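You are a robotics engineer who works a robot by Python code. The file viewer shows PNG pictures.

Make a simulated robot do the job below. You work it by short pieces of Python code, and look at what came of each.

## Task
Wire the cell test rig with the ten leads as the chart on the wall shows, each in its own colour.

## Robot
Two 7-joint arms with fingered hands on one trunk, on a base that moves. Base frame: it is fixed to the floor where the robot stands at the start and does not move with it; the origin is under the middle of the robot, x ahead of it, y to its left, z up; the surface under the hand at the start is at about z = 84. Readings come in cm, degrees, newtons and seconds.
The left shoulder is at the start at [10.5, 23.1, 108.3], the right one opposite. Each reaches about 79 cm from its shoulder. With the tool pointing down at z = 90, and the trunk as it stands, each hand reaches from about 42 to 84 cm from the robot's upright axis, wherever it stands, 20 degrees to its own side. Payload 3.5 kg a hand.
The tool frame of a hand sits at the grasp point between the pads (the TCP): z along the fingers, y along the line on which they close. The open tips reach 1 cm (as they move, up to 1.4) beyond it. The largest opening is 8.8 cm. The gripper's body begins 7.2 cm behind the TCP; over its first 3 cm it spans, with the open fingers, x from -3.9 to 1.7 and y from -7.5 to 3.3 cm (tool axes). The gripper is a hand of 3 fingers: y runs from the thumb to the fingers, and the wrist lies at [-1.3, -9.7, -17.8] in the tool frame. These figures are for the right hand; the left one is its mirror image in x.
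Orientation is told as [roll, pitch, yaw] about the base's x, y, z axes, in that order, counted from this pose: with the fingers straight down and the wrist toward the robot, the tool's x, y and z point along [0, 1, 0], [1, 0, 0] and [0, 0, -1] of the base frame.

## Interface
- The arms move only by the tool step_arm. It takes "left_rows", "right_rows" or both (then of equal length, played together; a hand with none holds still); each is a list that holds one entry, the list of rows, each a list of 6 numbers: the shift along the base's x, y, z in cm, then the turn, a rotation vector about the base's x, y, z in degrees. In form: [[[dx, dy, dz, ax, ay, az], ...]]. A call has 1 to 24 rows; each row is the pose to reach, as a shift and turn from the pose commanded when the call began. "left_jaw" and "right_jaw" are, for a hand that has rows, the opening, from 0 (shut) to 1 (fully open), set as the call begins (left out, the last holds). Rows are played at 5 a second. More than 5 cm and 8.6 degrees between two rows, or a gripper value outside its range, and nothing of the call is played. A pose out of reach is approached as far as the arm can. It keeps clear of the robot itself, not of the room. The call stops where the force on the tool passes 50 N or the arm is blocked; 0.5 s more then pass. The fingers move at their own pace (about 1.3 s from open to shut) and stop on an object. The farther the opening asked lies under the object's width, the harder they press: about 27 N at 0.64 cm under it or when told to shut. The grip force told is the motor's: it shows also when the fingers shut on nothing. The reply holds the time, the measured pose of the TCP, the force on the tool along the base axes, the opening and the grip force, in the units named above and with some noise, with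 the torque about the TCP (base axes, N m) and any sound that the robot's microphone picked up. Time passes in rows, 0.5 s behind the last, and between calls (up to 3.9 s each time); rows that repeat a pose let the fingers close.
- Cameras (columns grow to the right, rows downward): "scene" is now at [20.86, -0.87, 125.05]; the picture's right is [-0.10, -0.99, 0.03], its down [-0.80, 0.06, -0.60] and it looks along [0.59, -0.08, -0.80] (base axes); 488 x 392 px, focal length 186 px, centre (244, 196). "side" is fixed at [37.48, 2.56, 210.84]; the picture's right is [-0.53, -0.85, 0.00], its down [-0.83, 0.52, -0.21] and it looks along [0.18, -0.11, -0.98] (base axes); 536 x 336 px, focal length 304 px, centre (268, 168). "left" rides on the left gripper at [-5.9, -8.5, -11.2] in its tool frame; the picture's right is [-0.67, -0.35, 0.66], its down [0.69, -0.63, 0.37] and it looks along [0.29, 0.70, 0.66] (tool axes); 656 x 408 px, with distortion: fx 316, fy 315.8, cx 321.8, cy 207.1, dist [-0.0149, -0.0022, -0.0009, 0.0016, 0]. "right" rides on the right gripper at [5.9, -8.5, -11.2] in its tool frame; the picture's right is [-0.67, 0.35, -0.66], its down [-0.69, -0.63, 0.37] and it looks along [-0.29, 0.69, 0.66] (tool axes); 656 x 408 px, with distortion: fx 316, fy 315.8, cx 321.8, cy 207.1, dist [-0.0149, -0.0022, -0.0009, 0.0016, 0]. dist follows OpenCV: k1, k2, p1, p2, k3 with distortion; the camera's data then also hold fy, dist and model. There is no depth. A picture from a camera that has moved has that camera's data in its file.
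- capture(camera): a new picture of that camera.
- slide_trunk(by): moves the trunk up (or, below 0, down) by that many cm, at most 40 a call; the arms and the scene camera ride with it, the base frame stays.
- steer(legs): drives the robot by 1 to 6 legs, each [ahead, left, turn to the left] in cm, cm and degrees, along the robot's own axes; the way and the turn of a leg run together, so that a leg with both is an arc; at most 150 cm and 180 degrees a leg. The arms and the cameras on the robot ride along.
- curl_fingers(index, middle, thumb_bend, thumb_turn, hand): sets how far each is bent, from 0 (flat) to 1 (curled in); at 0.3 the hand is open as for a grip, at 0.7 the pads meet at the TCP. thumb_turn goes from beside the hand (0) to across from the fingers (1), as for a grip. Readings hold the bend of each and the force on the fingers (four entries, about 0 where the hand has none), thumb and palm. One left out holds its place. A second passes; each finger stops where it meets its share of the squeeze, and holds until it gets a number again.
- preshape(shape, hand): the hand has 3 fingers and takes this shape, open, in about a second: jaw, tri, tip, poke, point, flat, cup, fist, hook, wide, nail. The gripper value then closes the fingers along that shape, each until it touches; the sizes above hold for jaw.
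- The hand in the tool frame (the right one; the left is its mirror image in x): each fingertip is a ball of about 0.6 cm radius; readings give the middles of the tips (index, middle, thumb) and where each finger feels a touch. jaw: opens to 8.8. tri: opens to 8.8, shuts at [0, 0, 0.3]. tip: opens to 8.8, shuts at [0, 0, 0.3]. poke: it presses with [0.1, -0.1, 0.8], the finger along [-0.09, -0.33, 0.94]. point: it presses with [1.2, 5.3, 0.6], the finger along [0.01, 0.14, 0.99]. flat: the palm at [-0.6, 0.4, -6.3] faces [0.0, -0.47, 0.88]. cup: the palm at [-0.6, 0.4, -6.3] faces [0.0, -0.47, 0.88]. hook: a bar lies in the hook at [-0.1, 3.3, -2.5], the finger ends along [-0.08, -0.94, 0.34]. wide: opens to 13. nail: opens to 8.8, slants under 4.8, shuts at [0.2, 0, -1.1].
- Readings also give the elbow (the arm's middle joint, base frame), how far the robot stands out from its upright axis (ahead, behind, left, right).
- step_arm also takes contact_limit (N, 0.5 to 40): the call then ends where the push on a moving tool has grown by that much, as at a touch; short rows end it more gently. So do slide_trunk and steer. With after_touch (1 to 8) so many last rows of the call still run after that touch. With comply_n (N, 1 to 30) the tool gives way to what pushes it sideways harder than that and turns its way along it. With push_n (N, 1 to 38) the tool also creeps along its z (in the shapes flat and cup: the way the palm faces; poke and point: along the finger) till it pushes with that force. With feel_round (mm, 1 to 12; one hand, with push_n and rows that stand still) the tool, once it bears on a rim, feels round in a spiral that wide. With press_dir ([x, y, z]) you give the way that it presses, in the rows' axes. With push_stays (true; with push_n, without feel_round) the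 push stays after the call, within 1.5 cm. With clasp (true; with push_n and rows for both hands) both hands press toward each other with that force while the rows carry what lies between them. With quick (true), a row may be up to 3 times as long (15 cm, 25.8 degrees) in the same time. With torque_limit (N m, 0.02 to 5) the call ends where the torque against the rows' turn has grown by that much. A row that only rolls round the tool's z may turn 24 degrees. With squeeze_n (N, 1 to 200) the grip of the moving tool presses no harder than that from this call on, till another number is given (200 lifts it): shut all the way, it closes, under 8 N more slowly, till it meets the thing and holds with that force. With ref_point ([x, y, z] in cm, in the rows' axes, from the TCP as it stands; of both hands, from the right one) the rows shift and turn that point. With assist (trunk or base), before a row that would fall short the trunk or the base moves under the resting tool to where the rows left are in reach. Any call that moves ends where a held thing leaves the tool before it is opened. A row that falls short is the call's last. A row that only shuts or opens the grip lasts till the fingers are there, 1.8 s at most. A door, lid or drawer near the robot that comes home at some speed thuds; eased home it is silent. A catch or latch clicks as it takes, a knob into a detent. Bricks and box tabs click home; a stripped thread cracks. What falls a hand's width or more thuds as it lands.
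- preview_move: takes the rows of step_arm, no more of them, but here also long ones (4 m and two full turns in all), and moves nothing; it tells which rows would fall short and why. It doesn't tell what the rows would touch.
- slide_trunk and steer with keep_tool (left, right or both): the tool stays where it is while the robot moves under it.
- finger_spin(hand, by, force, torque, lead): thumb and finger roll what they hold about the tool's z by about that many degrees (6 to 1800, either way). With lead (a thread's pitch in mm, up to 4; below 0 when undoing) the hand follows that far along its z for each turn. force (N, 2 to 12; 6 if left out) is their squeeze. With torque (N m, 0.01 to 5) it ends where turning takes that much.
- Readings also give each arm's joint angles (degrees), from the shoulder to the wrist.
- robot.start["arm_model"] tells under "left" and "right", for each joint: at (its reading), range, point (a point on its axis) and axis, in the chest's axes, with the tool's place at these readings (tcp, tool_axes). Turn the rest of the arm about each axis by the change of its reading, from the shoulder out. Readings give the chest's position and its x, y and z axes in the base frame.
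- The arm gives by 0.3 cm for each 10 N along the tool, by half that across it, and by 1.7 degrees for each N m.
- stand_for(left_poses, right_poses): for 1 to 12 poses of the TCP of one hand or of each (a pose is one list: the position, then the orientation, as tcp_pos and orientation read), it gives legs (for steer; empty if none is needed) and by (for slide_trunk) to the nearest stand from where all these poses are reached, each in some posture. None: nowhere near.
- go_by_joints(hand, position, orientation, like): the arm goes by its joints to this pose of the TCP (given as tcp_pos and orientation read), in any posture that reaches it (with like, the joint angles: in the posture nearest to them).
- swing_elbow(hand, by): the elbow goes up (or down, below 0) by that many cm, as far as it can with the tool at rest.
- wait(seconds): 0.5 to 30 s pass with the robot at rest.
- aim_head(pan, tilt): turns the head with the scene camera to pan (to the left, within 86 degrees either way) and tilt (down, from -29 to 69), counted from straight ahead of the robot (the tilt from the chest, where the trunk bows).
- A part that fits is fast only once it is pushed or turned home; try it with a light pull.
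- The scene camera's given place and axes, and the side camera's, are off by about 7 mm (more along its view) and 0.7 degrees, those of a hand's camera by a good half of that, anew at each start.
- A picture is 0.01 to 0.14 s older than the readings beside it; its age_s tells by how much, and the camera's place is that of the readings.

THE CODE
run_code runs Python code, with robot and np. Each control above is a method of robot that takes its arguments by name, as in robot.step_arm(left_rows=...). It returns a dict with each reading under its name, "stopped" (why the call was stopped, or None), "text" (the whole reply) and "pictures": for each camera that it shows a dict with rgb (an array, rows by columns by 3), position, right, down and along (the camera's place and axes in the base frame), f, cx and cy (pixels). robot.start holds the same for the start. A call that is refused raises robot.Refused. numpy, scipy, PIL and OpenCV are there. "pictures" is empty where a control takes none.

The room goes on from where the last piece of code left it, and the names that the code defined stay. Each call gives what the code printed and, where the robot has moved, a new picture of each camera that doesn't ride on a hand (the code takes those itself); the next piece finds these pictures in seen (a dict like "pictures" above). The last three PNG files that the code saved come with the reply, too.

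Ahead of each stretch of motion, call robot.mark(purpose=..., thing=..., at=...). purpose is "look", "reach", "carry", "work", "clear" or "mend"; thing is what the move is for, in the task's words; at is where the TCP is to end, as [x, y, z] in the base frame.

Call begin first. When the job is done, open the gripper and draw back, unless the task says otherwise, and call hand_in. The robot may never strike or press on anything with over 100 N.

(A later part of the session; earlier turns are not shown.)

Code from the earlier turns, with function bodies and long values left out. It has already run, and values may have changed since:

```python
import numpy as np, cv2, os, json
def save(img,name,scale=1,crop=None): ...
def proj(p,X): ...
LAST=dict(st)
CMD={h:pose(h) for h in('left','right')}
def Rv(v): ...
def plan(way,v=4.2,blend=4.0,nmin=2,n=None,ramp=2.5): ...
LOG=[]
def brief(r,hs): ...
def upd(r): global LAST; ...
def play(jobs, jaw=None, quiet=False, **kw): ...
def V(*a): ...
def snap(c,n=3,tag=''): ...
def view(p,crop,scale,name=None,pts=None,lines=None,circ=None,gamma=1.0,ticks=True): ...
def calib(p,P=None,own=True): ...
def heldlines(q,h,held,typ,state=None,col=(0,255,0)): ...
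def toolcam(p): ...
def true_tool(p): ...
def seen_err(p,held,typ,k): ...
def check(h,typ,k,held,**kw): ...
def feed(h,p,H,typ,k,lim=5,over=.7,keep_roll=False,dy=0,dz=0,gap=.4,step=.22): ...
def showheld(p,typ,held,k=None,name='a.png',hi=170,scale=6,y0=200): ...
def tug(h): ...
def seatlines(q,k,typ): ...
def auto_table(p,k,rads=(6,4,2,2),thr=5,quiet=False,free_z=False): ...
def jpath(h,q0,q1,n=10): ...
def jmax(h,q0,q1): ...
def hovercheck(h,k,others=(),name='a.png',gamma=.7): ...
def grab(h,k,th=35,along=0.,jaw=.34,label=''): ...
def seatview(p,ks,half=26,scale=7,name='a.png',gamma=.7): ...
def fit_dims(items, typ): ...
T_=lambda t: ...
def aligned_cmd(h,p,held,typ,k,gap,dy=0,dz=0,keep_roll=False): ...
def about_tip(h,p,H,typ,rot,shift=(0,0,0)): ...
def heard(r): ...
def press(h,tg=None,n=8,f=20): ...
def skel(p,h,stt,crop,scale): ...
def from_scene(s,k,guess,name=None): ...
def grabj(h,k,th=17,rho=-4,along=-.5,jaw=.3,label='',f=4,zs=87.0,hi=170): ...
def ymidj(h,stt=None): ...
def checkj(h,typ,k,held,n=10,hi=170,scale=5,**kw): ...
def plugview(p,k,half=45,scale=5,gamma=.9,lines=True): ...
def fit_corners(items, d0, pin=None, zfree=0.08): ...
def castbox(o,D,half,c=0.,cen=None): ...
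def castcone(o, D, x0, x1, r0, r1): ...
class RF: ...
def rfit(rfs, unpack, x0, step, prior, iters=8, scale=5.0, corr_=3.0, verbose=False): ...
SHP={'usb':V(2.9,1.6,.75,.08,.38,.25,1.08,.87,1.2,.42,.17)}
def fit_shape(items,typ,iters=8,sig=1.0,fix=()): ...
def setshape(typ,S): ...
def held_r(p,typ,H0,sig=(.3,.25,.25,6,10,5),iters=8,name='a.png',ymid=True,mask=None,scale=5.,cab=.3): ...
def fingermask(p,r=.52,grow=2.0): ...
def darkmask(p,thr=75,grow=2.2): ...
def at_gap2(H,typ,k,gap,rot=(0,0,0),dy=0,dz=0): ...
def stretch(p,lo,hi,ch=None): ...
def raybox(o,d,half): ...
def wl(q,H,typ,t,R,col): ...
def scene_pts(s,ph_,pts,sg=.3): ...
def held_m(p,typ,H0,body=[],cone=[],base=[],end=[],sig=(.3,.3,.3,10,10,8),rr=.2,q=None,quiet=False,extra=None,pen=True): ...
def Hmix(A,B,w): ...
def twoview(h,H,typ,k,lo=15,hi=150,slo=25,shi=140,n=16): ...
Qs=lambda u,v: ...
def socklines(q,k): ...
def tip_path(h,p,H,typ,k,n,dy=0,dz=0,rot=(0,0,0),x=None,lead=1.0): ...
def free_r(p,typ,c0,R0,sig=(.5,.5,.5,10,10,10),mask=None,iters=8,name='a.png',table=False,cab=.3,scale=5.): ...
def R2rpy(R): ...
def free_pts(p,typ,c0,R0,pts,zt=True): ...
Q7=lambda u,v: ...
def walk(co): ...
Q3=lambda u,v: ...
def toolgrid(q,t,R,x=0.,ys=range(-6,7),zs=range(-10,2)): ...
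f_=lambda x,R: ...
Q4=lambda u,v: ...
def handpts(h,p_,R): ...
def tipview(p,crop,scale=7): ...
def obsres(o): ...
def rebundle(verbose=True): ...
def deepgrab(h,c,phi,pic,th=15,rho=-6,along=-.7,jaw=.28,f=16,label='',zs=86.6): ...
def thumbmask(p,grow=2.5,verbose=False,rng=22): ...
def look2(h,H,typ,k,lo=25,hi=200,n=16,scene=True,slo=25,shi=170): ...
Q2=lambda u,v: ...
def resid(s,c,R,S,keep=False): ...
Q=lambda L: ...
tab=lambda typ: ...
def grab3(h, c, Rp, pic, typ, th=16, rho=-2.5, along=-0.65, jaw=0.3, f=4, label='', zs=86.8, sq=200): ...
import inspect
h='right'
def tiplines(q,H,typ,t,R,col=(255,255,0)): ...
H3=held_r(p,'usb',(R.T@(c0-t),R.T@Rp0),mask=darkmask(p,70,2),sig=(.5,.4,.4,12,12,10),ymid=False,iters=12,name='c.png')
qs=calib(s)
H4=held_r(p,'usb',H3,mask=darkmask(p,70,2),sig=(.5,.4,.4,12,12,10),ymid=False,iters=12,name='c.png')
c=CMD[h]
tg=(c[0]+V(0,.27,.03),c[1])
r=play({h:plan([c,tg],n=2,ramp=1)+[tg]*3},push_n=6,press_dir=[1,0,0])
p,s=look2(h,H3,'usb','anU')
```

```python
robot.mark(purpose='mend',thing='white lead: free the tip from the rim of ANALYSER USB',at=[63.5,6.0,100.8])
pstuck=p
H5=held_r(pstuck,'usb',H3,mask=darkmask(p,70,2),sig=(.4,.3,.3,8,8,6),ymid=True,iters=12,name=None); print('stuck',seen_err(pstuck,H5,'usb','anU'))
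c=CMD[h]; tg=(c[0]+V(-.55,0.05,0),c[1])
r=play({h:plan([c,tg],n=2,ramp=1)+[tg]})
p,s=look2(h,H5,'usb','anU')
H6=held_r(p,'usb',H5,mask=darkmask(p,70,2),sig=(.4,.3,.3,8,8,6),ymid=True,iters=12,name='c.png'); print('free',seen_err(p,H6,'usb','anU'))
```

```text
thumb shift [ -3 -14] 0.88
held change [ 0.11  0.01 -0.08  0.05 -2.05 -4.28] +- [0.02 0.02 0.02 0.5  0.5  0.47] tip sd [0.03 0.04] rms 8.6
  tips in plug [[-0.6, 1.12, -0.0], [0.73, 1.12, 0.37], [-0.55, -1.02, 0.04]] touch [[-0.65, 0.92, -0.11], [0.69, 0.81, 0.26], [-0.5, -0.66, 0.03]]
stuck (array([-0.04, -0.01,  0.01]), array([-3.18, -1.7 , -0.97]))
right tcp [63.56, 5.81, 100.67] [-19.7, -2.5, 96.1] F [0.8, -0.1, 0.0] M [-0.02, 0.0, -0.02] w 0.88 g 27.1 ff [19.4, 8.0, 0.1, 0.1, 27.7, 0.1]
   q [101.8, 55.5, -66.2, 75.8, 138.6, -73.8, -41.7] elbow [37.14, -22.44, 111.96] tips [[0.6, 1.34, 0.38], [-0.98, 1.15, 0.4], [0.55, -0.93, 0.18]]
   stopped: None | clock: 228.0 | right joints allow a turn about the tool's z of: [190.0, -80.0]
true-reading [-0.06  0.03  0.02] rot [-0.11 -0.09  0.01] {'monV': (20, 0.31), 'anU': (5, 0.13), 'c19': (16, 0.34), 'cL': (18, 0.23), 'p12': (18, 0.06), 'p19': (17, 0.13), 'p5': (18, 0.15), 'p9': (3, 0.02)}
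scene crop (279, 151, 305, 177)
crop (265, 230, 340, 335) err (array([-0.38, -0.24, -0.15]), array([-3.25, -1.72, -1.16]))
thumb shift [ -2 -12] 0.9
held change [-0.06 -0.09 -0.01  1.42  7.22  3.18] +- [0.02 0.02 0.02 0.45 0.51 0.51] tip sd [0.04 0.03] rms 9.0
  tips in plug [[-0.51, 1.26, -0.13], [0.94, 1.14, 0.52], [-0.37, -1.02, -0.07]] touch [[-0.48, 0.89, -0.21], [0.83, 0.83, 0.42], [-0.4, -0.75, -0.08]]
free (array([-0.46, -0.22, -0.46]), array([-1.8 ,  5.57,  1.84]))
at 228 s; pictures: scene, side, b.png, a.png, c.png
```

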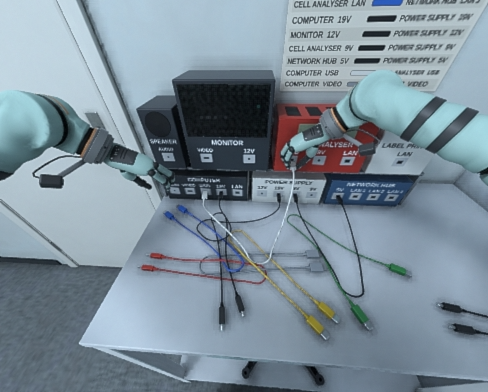

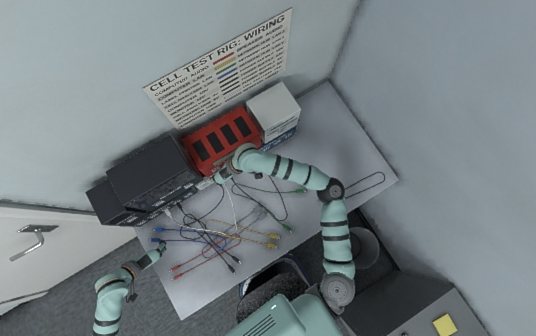

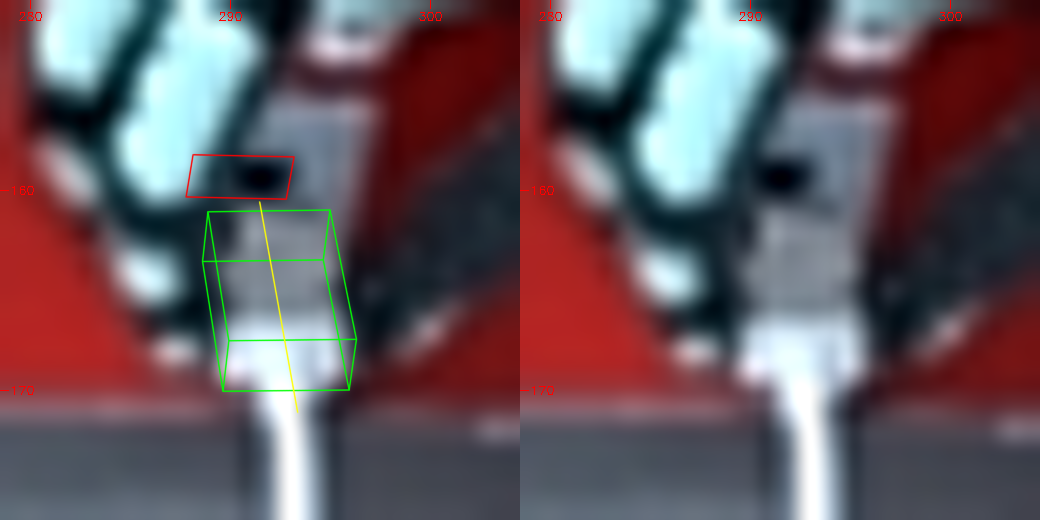

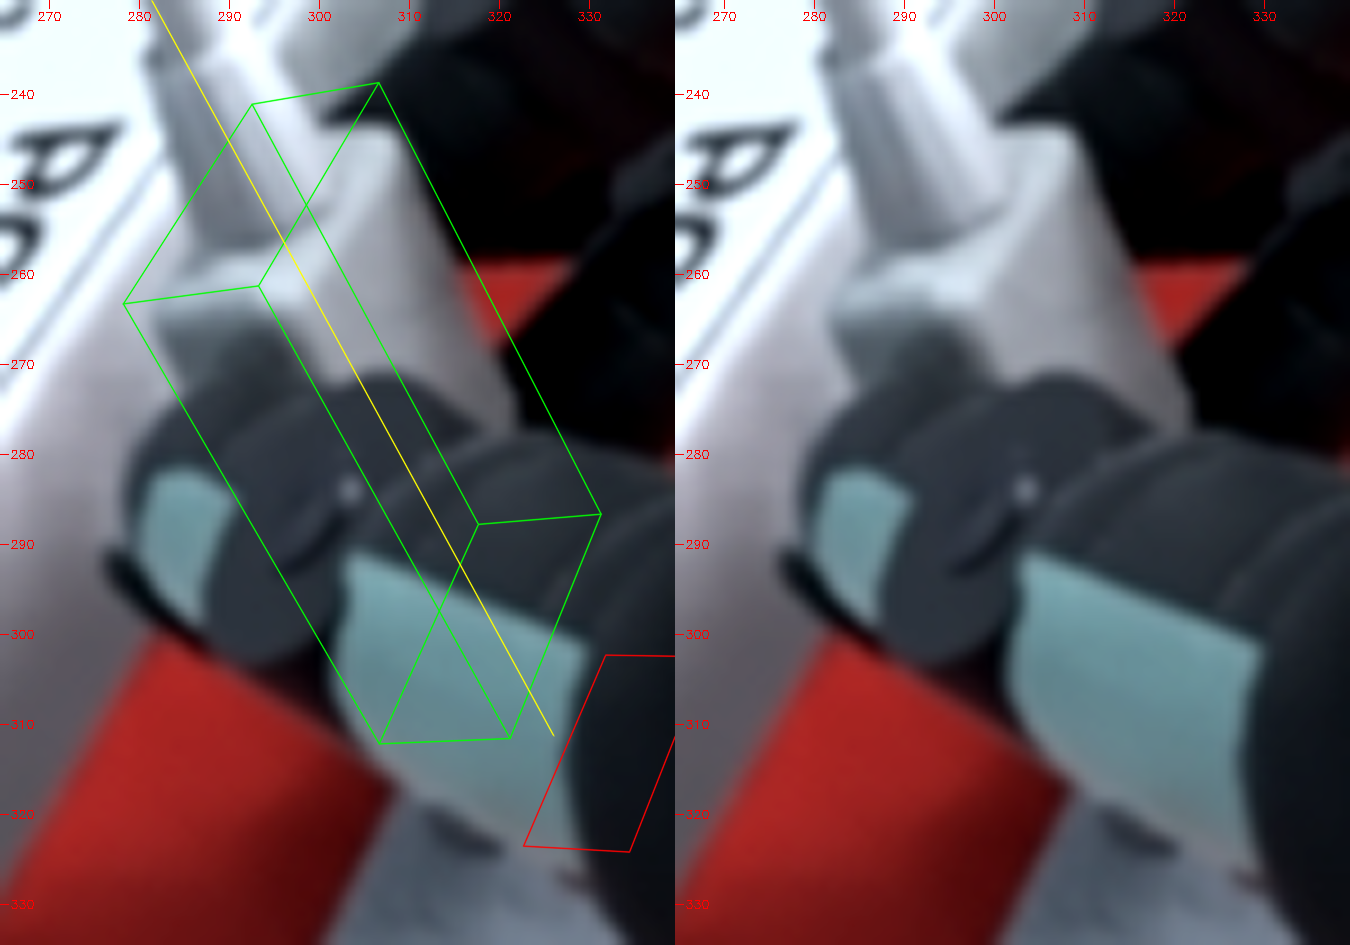

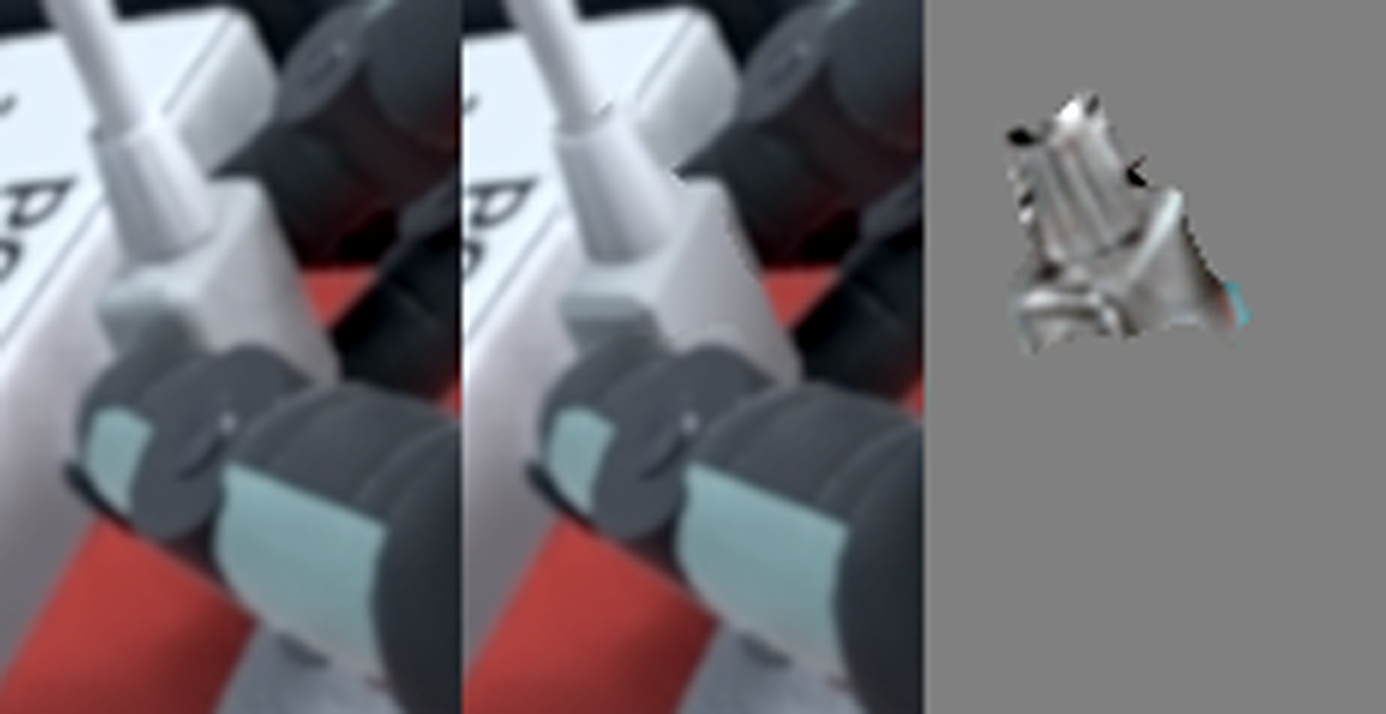

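```python
t,R=true_tool(p); qq=calib(p); cr=(300,300,336,336)
ims=[view(stretch(p,20,150),cr,13,lines=socklines(qq,'anU')[:4]+tiplines(qq,H_,'usb',t,R)) for H_ in(H5,H6)]+[view(stretch(p,20,150),cr,13)]
save(np.hstack(ims),'a.png')
qs=calib(s); cr=(283,154,301,174); st_=stretch(s,25,170)
save(np.hstack([view(st_,cr,25,lines=wl(qs,H_,'usb',t,R,(0,255,0))+socklines(qs,'anU')[:4]+tiplines(qs,H_,'usb',t,R)) for H_ in(H5,H6)]+[view(st_,cr,25)]),'b.png')
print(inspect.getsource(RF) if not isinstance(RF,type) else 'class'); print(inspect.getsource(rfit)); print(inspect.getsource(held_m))
```

```text
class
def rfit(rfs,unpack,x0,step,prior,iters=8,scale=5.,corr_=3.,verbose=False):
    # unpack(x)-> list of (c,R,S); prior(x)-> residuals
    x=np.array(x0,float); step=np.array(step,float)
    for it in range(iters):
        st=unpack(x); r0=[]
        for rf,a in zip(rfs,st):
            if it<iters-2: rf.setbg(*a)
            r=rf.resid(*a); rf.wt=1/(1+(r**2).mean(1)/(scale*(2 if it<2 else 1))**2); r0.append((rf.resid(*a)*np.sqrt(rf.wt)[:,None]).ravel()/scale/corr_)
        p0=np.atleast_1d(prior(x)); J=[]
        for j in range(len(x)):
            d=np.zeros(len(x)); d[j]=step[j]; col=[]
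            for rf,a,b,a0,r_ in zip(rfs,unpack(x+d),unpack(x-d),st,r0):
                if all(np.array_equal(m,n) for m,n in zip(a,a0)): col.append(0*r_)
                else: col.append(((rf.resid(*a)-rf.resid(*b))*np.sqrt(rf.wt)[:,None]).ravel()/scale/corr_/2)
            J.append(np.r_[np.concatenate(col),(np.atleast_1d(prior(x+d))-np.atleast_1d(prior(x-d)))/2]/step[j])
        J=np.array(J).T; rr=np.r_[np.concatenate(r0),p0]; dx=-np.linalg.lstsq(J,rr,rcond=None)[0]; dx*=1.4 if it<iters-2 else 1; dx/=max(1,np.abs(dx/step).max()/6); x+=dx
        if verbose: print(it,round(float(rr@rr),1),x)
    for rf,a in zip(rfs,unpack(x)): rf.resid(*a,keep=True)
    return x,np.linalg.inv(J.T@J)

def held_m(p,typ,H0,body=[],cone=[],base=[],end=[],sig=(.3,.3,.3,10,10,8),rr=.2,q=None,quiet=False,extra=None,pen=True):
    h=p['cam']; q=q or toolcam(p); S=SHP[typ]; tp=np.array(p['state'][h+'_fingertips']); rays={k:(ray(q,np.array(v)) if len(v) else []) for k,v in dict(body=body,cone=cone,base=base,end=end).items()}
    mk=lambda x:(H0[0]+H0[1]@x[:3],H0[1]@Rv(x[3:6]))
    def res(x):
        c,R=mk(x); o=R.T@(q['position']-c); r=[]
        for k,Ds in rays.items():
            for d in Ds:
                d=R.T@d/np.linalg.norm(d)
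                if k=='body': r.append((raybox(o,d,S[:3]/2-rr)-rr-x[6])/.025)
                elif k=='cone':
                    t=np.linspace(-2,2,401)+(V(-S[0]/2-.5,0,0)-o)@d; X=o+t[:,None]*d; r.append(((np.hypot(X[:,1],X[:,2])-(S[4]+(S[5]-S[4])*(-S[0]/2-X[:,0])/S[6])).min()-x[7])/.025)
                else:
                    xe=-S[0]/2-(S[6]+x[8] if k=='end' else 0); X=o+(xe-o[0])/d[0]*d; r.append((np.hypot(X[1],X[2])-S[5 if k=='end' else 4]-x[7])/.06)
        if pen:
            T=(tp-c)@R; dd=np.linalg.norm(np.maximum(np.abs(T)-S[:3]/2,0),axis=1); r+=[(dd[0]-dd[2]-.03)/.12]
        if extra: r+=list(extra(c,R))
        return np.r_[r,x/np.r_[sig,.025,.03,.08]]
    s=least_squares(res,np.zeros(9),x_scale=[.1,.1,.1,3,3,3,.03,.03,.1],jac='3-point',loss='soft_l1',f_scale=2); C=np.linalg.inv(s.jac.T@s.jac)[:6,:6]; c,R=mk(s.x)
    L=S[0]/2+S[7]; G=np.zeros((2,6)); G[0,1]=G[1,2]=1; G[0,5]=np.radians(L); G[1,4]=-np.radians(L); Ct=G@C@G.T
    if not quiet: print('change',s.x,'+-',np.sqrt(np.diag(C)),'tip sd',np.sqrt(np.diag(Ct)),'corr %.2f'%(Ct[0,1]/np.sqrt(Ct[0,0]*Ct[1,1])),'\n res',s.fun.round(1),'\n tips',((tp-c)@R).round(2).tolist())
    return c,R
at 228 s; pictures: a.png, b.png
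```

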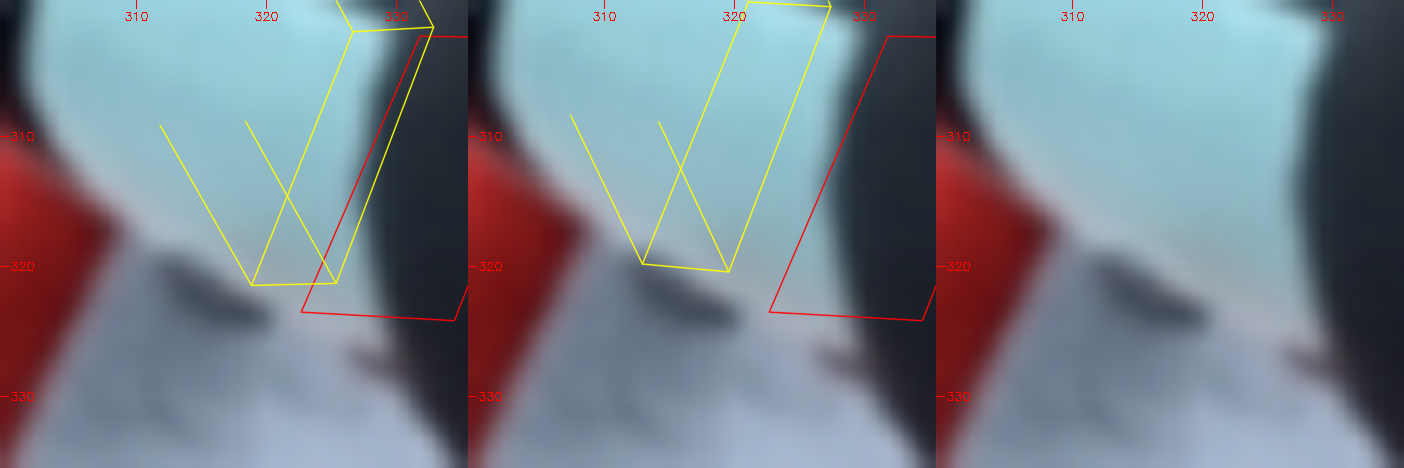

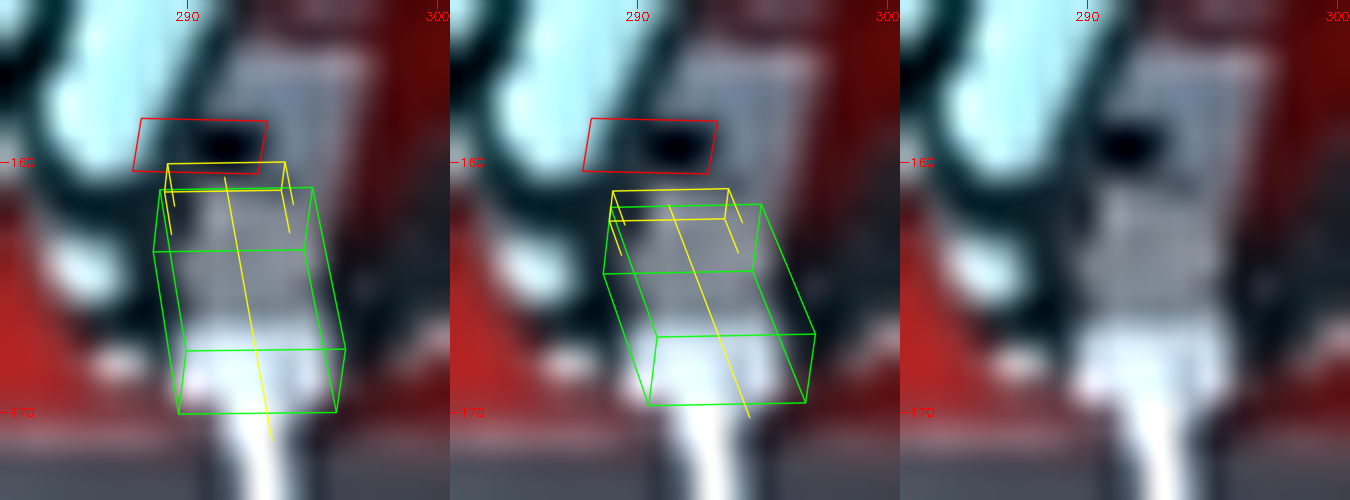

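```python
def held_x(p,typ,H0,pts=[],s=None,spts=[],sig=(.4,.3,.3,8,8,8),iters=10,name='c.png',mask=None,scale=5.,cab=.3,wy=.1,w=1.):
    # as held_r, with extra point observations: pts in the hand picture, spts in the scene picture [(plug point, (u,v), sd px)]; None = unknown coordinate
    h=p['cam']; q=toolcam(p); S=SHP[typ]; m=thumbmask(p)
    if mask is not None: m=m|mask
    t,Rt=true_tool(p); qs=calib(s) if s is not None else None
    un=lambda x:[(H0[0]+H0[1]@x[:3],H0[1]@Rv(x[3:]),S)]; rf=RF(p,q,*un(np.zeros(6))[0],mask=m,pad=12,cab=cab)
    tp=np.array(p['state'][h+'_fingertips']); ym=ymidj(h,p['state'])
    def obs(x):
        c,R,_=un(x)[0]; r=[]
        for L,cam,f in((pts,q,lambda X:c+R@X),(spts,qs,lambda X:t+Rt@(c+R@X))):
            for X,uv,sd in L:
                u=proj(cam,f(V(*X)))[0]; r+=[(u[i]-uv[i])/sd for i in(0,1) if uv[i] is not None]
        return np.array(r)
    def pr(x):
        c,R,_=un(x)[0]; return np.r_[x/np.array(sig),R[:,1]@(ym-c)/wy,obs(x)]
    x,C=rfit([rf],un,np.zeros(6),[.02,.02,.02,1.2,.8,.8],pr,iters,scale=scale,corr_=3./w); c,R,_=un(x)[0]
    tc=p['state'].get(h+'_touch')
    print('change',x,'+-',np.sqrt(np.diag(C)),'rms',round(float(np.sqrt((rf.r**2).mean())),1),'obs',obs(x).round(1))
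    print('  tips in plug',((tp-c)@R).round(2).tolist(),'touch',None if not tc else [None if t_ is None or len(t_)==0 else ((np.array(t_)-c)@R).round(2).tolist() for t_ in tc])
    if name: save(rf.pic(6),name)
    return c,R
S=SHP['usb']; Lt=S[0]/2+S[7]
H7=held_x(p,'usb',H6,pts=[((Lt,-.61,.21),(320.2,324.3),.4),((Lt,-.61,-.21),(313.2,323.6),.6)],s=s,spts=[((-1.5,0,0),(292.65,None),.25)],mask=darkmask(p,70,2),w=.4)
print(seen_err(p,H7,'usb','anU'))
cr=(283,154,301,174); a=view(st_,cr,25,lines=wl(qs,H7,'usb',t,R,(0,255,0))+socklines(qs,'anU')[:4]+tiplines(qs,H7,'usb',t,R))
c2=(265,230,340,335); b=view(stretch(p,25,200),c2,9,lines=heldlines(calib(p,own=False),h,H7,'usb',p['state'])+tiplines(qq,H7,'usb',t,R))
save(np.hstack([np.pad(a,((0,b.shape[0]-a.shape[0]),(0,0),(0,0))),b]),'a.png')
```

```text
change [ 0.22  0.08 -0.09  2.26 -3.04 -4.65] +- [0.03 0.03 0.03 1.24 0.42 0.4 ] rms 9.2 obs [ 0.5 -0.1 -0.5 -0.1  0.4]
  tips in plug [[-0.82, 1.12, -0.04], [0.66, 1.14, 0.53], [-0.5, -1.13, 0.09]] touch [[-0.77, 0.75, -0.11], [0.58, 0.82, 0.45], [-0.54, -0.87, 0.08]]
(array([-0.25, -0.33, -0.44]), array([ 0.28,  2.49, -2.87]))
at 228 s; pictures: c.png, a.png
```

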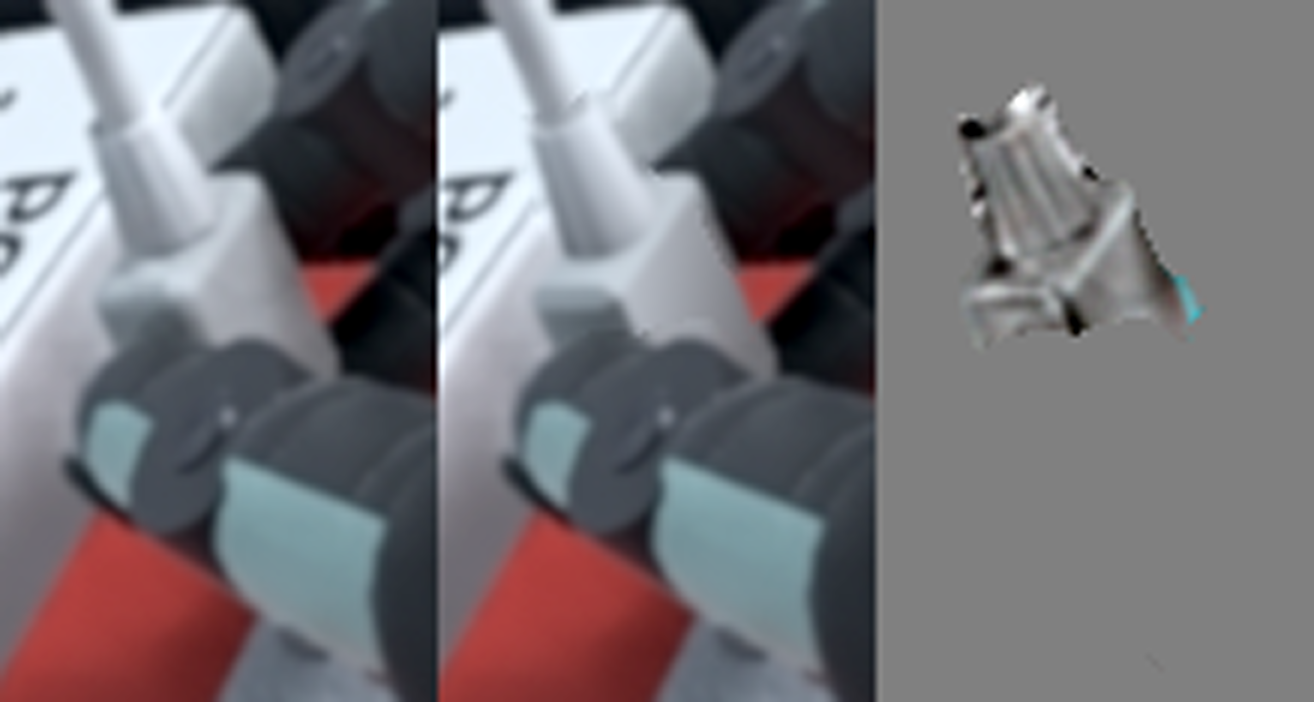

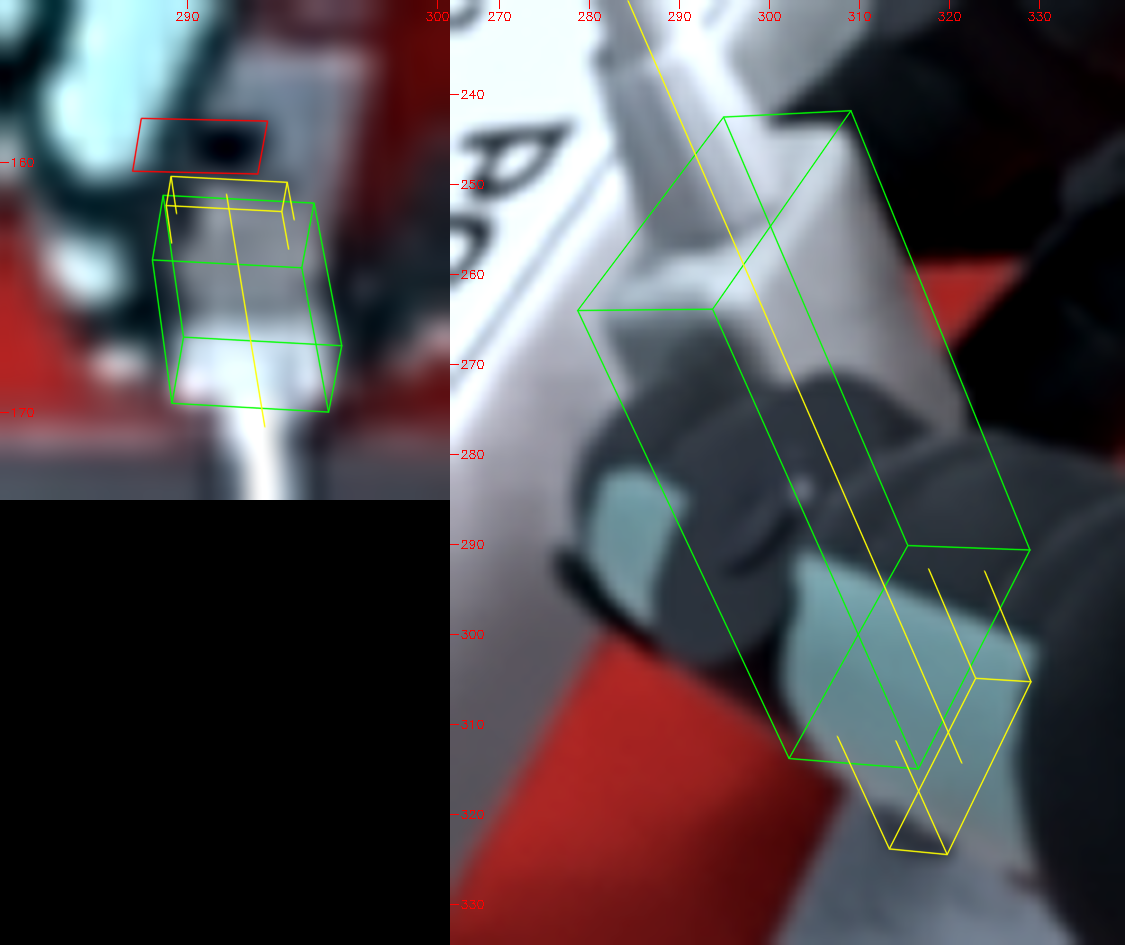

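```python
robot.mark(purpose='carry',thing='white lead: plug to ANALYSER USB',at=[63.5,6.0,101.0])
a=aligned_cmd(h,p,H7,'usb','anU',.15,dy=.03,dz=0); c=CMD[h]
r=play({h:plan([c,(c[0]+(a[0]-c[0])*V(0,1,1)+V(-.1,0,0),a[1]),a],n=3,ramp=1,blend=.1)+[a]},contact_limit=3)
p,s=look2(h,H7,'usb','anU'); t,R=true_tool(p); qq=calib(p); cr=(300,300,336,336)
save(np.hstack([view(stretch(p,20,150),cr,18,lines=socklines(qq,'anU')[:4]+tiplines(qq,H7,'usb',t,R)),view(stretch(p,20,150),cr,18)]),'a.png')
```

```text
right tcp [63.72, 6.15, 100.98] [-22.1, -2.1, 99.3] F [-1.6, -0.3, 1.2] M [0.03, 0.03, 0.0] w 0.87 g 27.2 ff [19.2, 12.6, 0.0, 0.0, 27.1, 0.0]
   q [101.2, 55.2, -64.8, 75.9, 138.5, -74.2, -45.2] elbow [37.17, -22.34, 112.01] tips [[0.68, 1.27, 0.36], [-1.07, 0.97, 0.34], [0.32, -0.89, 0.11]]
   stopped: None | clock: 229.2 | right joints allow a turn about the tool's z of: [150.0, -80.0]
true-reading [-0.15  0.03  0.04] rot [-0.13 -0.01  0.02] {'monV': (20, 0.29), 'anU': (7, 0.09), 'c19': (17, 0.44), 'cL': (18, 0.42), 'p12': (18, 0.06), 'p19': (18, 0.21), 'p5': (17, 0.18), 'p9': (6, 0.09), 'h1': (2, 1.92)}
scene crop (278, 150, 304, 176)
crop (265, 230, 340, 335) err (array([-0.16,  0.15,  0.  ]), array([0.27, 0.03, 0.21]))
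at 229 s; pictures: scene, side, b.png, a.png
```

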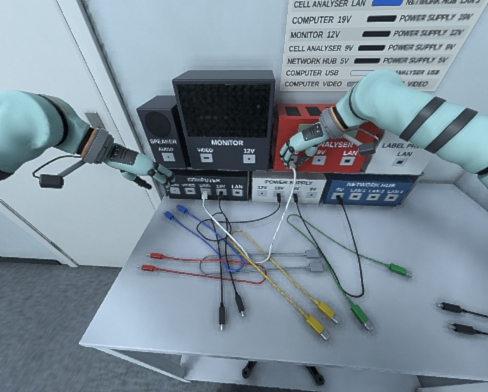

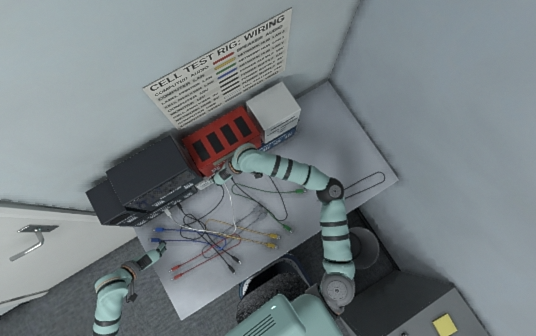

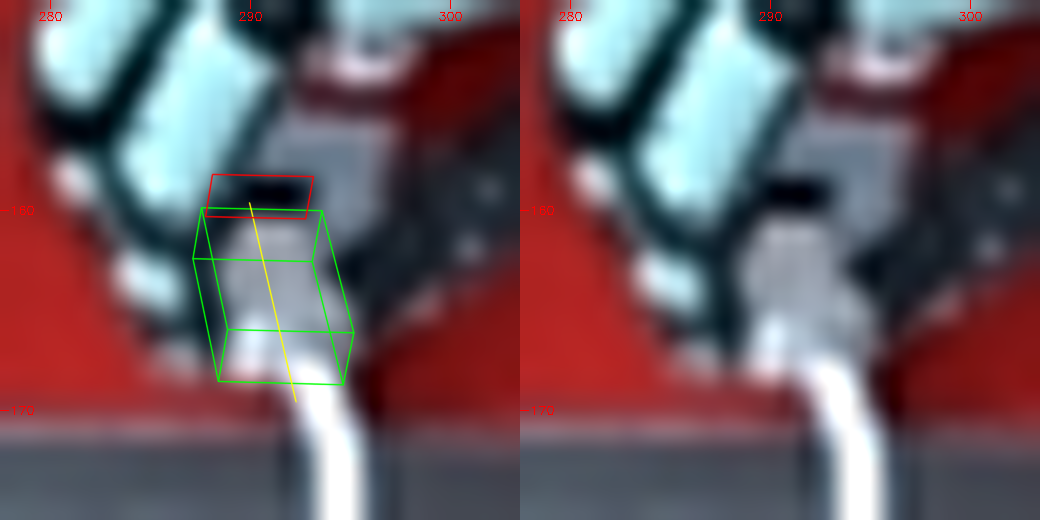

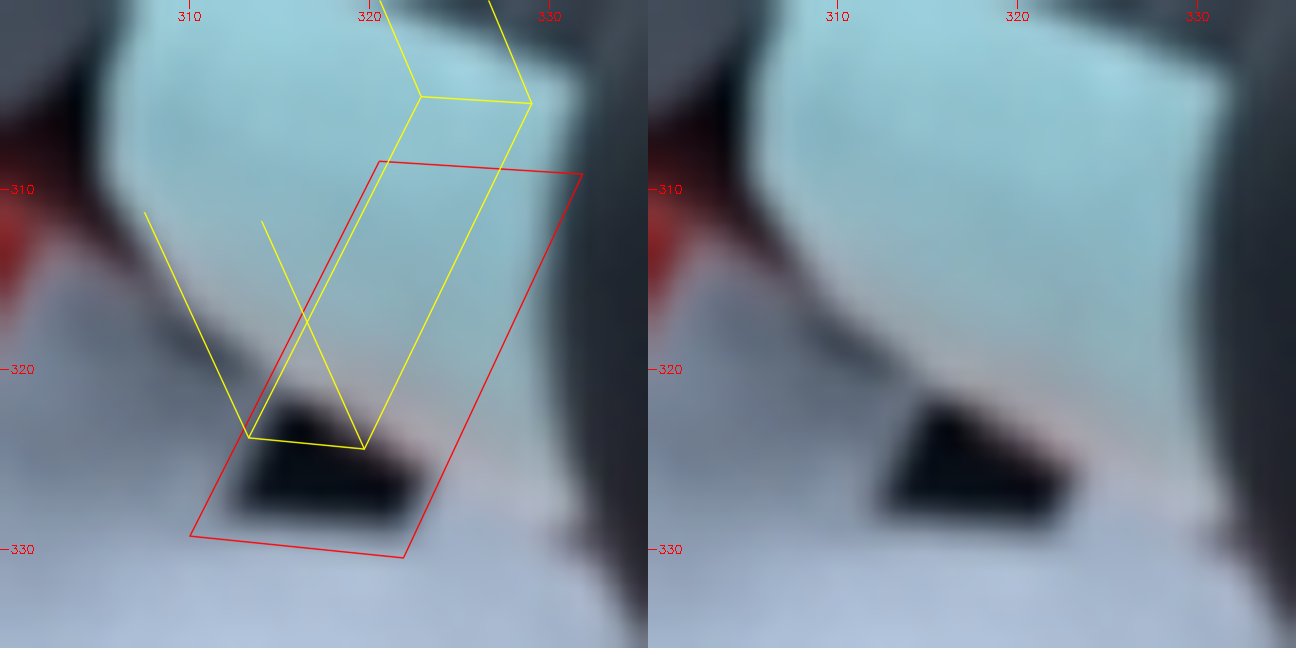

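```python
print(LAST['right_touch'],LAST['right_bend'])
H8=held_x(p,'usb',H7,pts=[((Lt,-.61,.21),(313.5,320.5),1.2)],s=s,spts=[((-1.5,0,0),(292,None),.4)],mask=darkmask(p,70,2),w=.7,sig=(.4,.3,.3,12,12,10))
print(seen_err(p,H8,'usb','anU'))
qs=calib(s); st_=stretch(s,25,170)
cr=(283,154,301,174); a=np.vstack([view(st_,cr,23,lines=wl(qs,H8,'usb',t,R,(0,255,0))+socklines(qs,'anU')[:4]+tiplines(qs,H8,'usb',t,R)),view(st_,cr,23)])
c2=(265,230,340,335); b=np.hstack([view(stretch(p,25,200),c2,9,lines=heldlines(calib(p,own=False),h,H8,'usb',p['state'])+tiplines(qq,H8,'usb',t,R)),view(stretch(p,25,200),c2,9)])
save(np.hstack([np.pad(a,((0,b.shape[0]-a.shape[0]),(0,0),(0,0))),b]),'a.png')
```

```text
[[0.66, 1.05, 0.34], [-1.13, 0.94, 0.86], [0.31, -0.59, 0.24]] [0.63, 0.66, 0.65, 1.0]
change [-0.01  0.05 -0.07 -5.69  9.43  6.01] +- [0.04 0.04 0.04 0.9  0.59 0.83] rms 9.3 obs [ 1.9 -0.9  0.7]
  tips in plug [[-0.77, 1.08, -0.02], [0.72, 0.77, 0.88], [-0.46, -1.1, 0.14]] touch [[-0.75, 0.86, -0.02], [1.05, 0.81, 0.48], [-0.4, -0.78, 0.07]]
(array([-0.22,  0.42, -0.46]), array([-5.44,  9.44,  6.25]))
at 229 s; pictures: c.png, a.png
```

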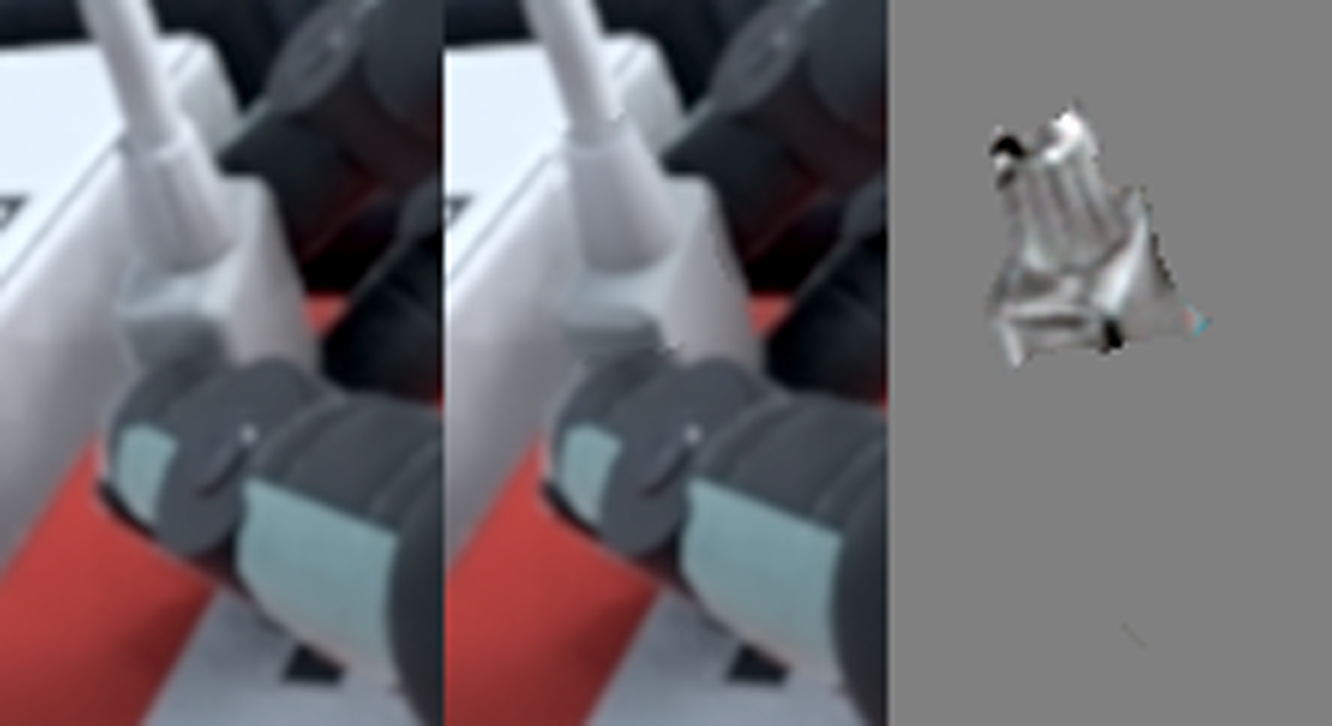

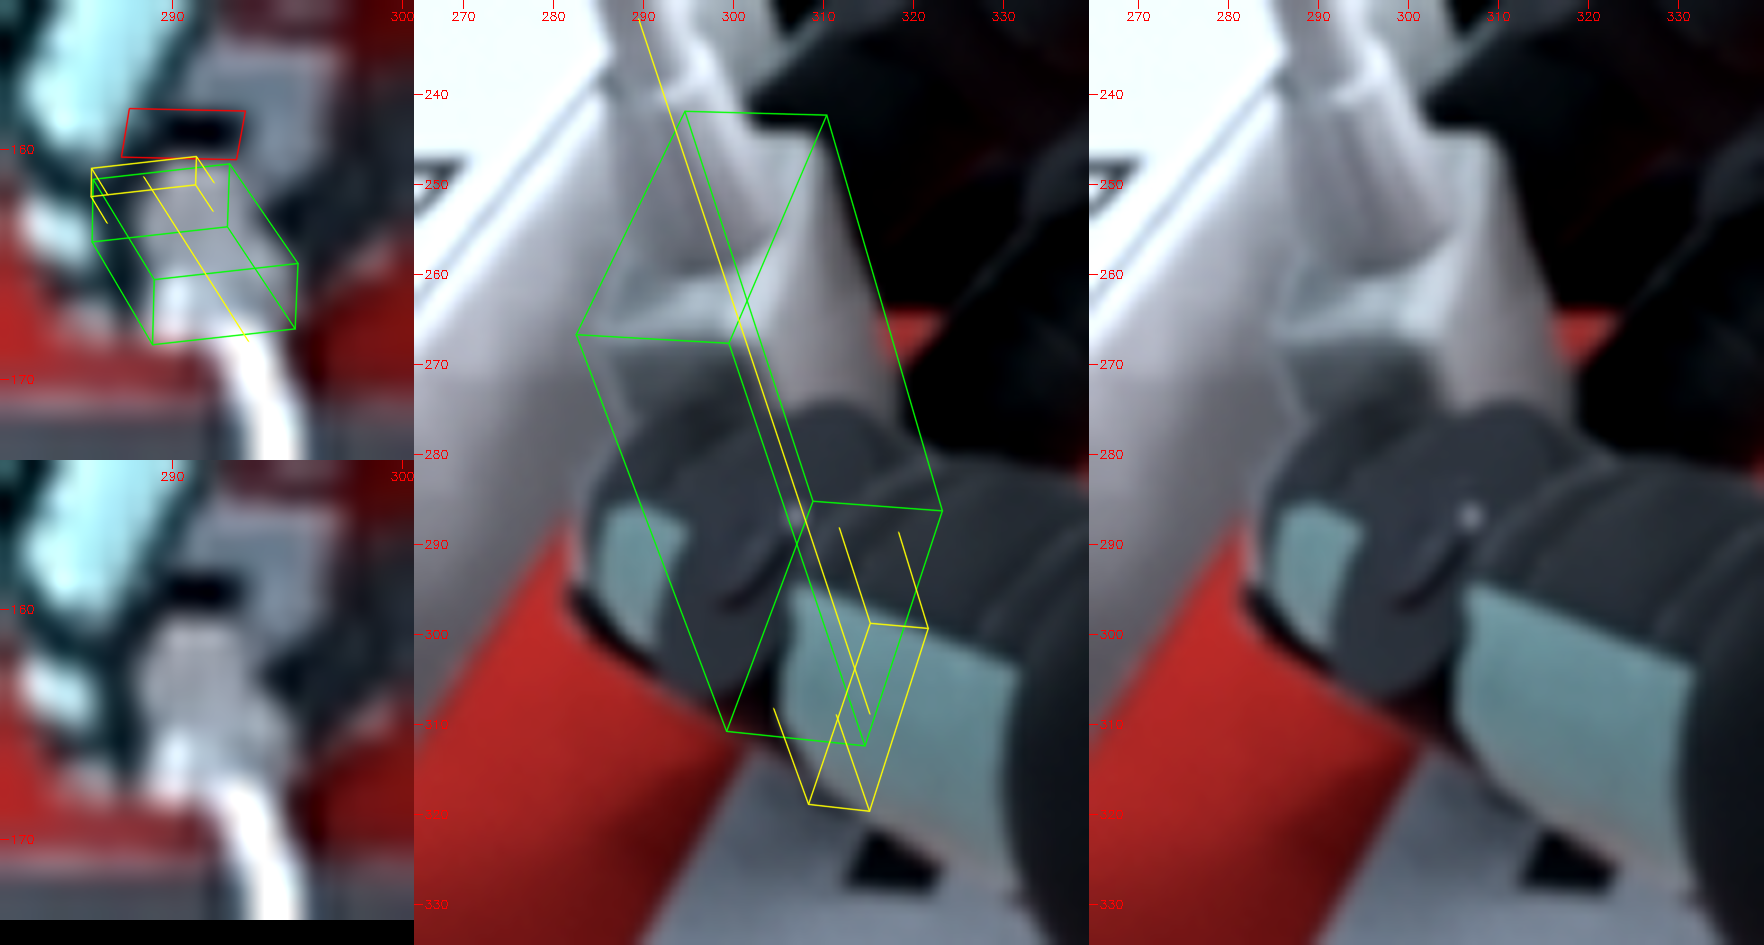

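```python
robot.mark(purpose='mend',thing='white lead: take the middle finger off the plug',at=[63.7,6.2,101.0])
r=upd(robot.curl_fingers(index=.75,middle=.61,thumb_bend=.75,thumb_turn=1.0,hand='right')); brief(r,{h:0}); print(r['right_touch'],r['right_shape'],r['right_bend'])
p,s=look2(h,H8,'usb','anU'); t,R=true_tool(p); qq=calib(p)
```

```text
right tcp [63.58, 6.15, 101.01] [-22.1, -2.1, 99.2] F [-2.5, -1.7, 0.7] M [-0.01, -0.02, 0.01] w 0.52 g 8.2 ff [8.1, 0.3, 0.0, 0.1, 8.1, 0.1]
   q [101.2, 55.2, -64.8, 75.9, 138.6, -74.2, -45.1] elbow [37.17, -22.34, 112.01] tips [[0.63, 1.01, 0.29], [-0.96, 1.61, 0.39], [-0.3, -0.75, 0.3]]
   stopped: None | clock: 230.3
[[0.56, 0.66, 0.34], None, [-0.28, -0.76, 0.26]] fingers [0.66, 0.6, 0.7, 1.0]
true-reading [-0.03  0.02  0.01] rot [-0.07 -0.03  0.  ] {'monV': (20, 0.3), 'anU': (7, 0.06), 'c19': (16, 0.43), 'cL': (20, 0.24), 'p12': (18, 0.07), 'p19': (18, 0.21), 'p5': (17, 0.15), 'p9': (6, 0.07), 'h1': (2, 0.47)}
scene crop (278, 151, 304, 177)
crop (265, 230, 340, 335) err (array([-0.24,  0.41, -0.46]), array([-5.44,  9.46,  6.21]))
at 239 s; pictures: scene, side, b.png, a.png
```

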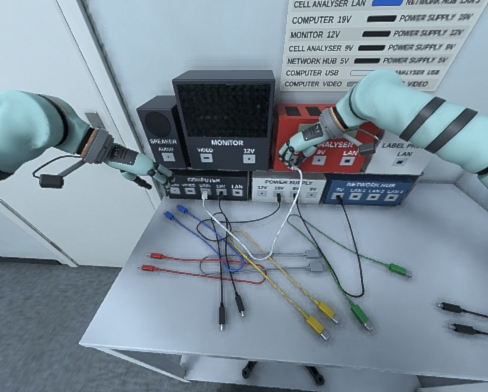

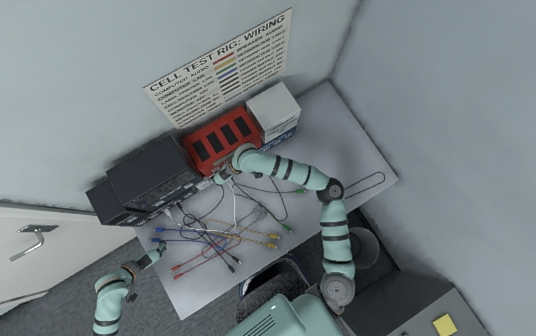

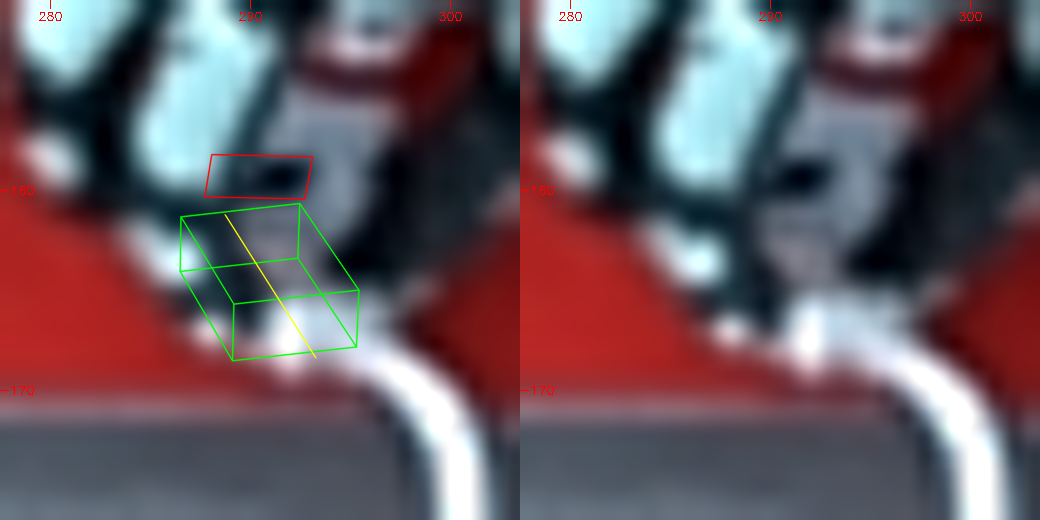

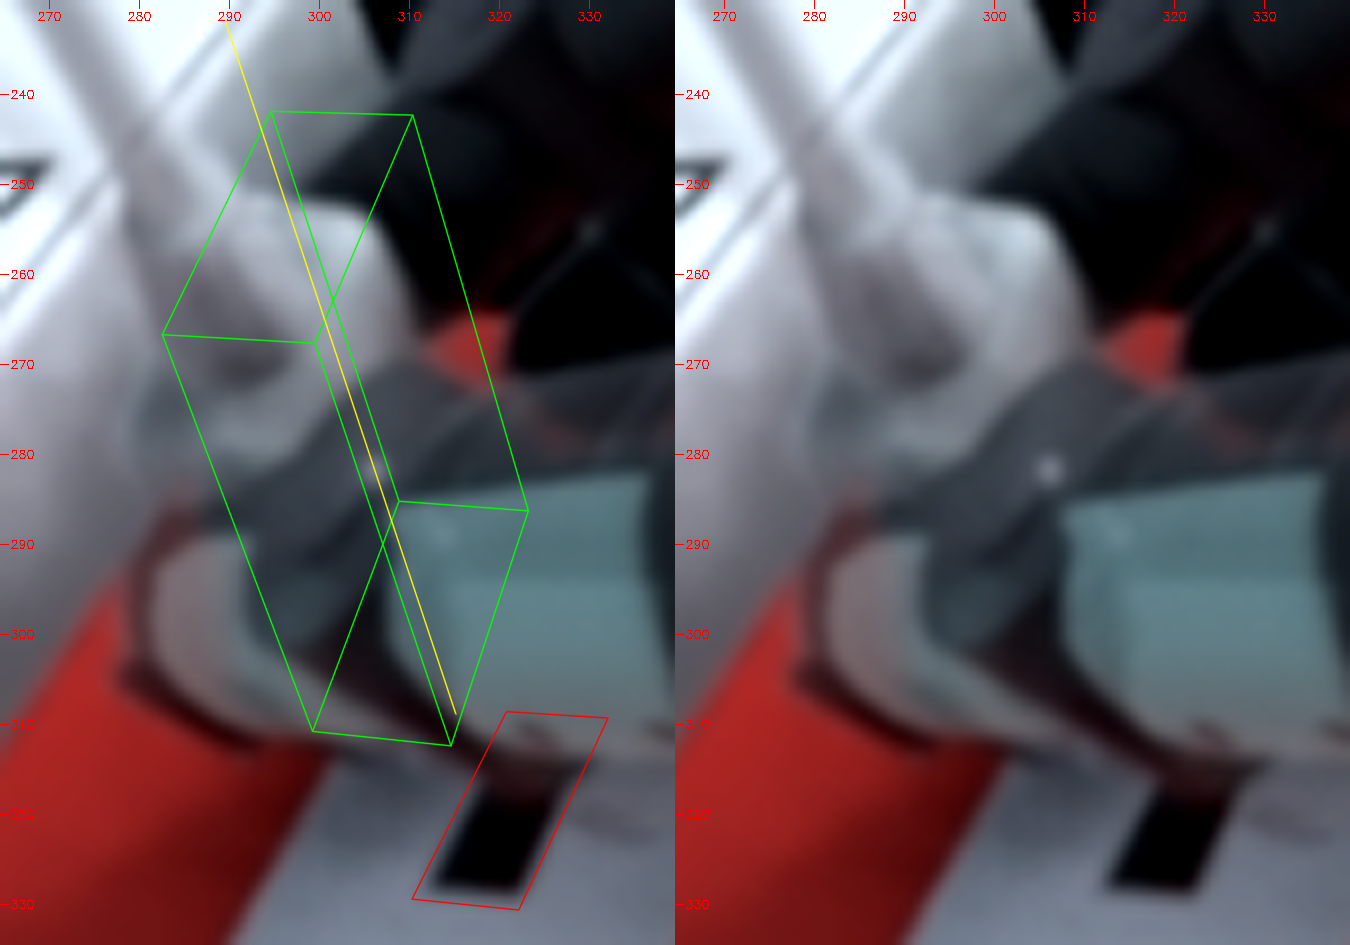

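```python
rr=robot.capture(camera='right'); print(rr['text'])
p=snap(h,6,'after curl'); s=snap('scene',8,'after curl')
c2=(255,220,350,340)
save(view(stretch(p,15,200),c2,9),'a.png'); save(view(stretch(s,20,190),(272,140,312,180),20),'b.png')
```

```text
taken
at 239 s; pictures: a.png, b.png
```

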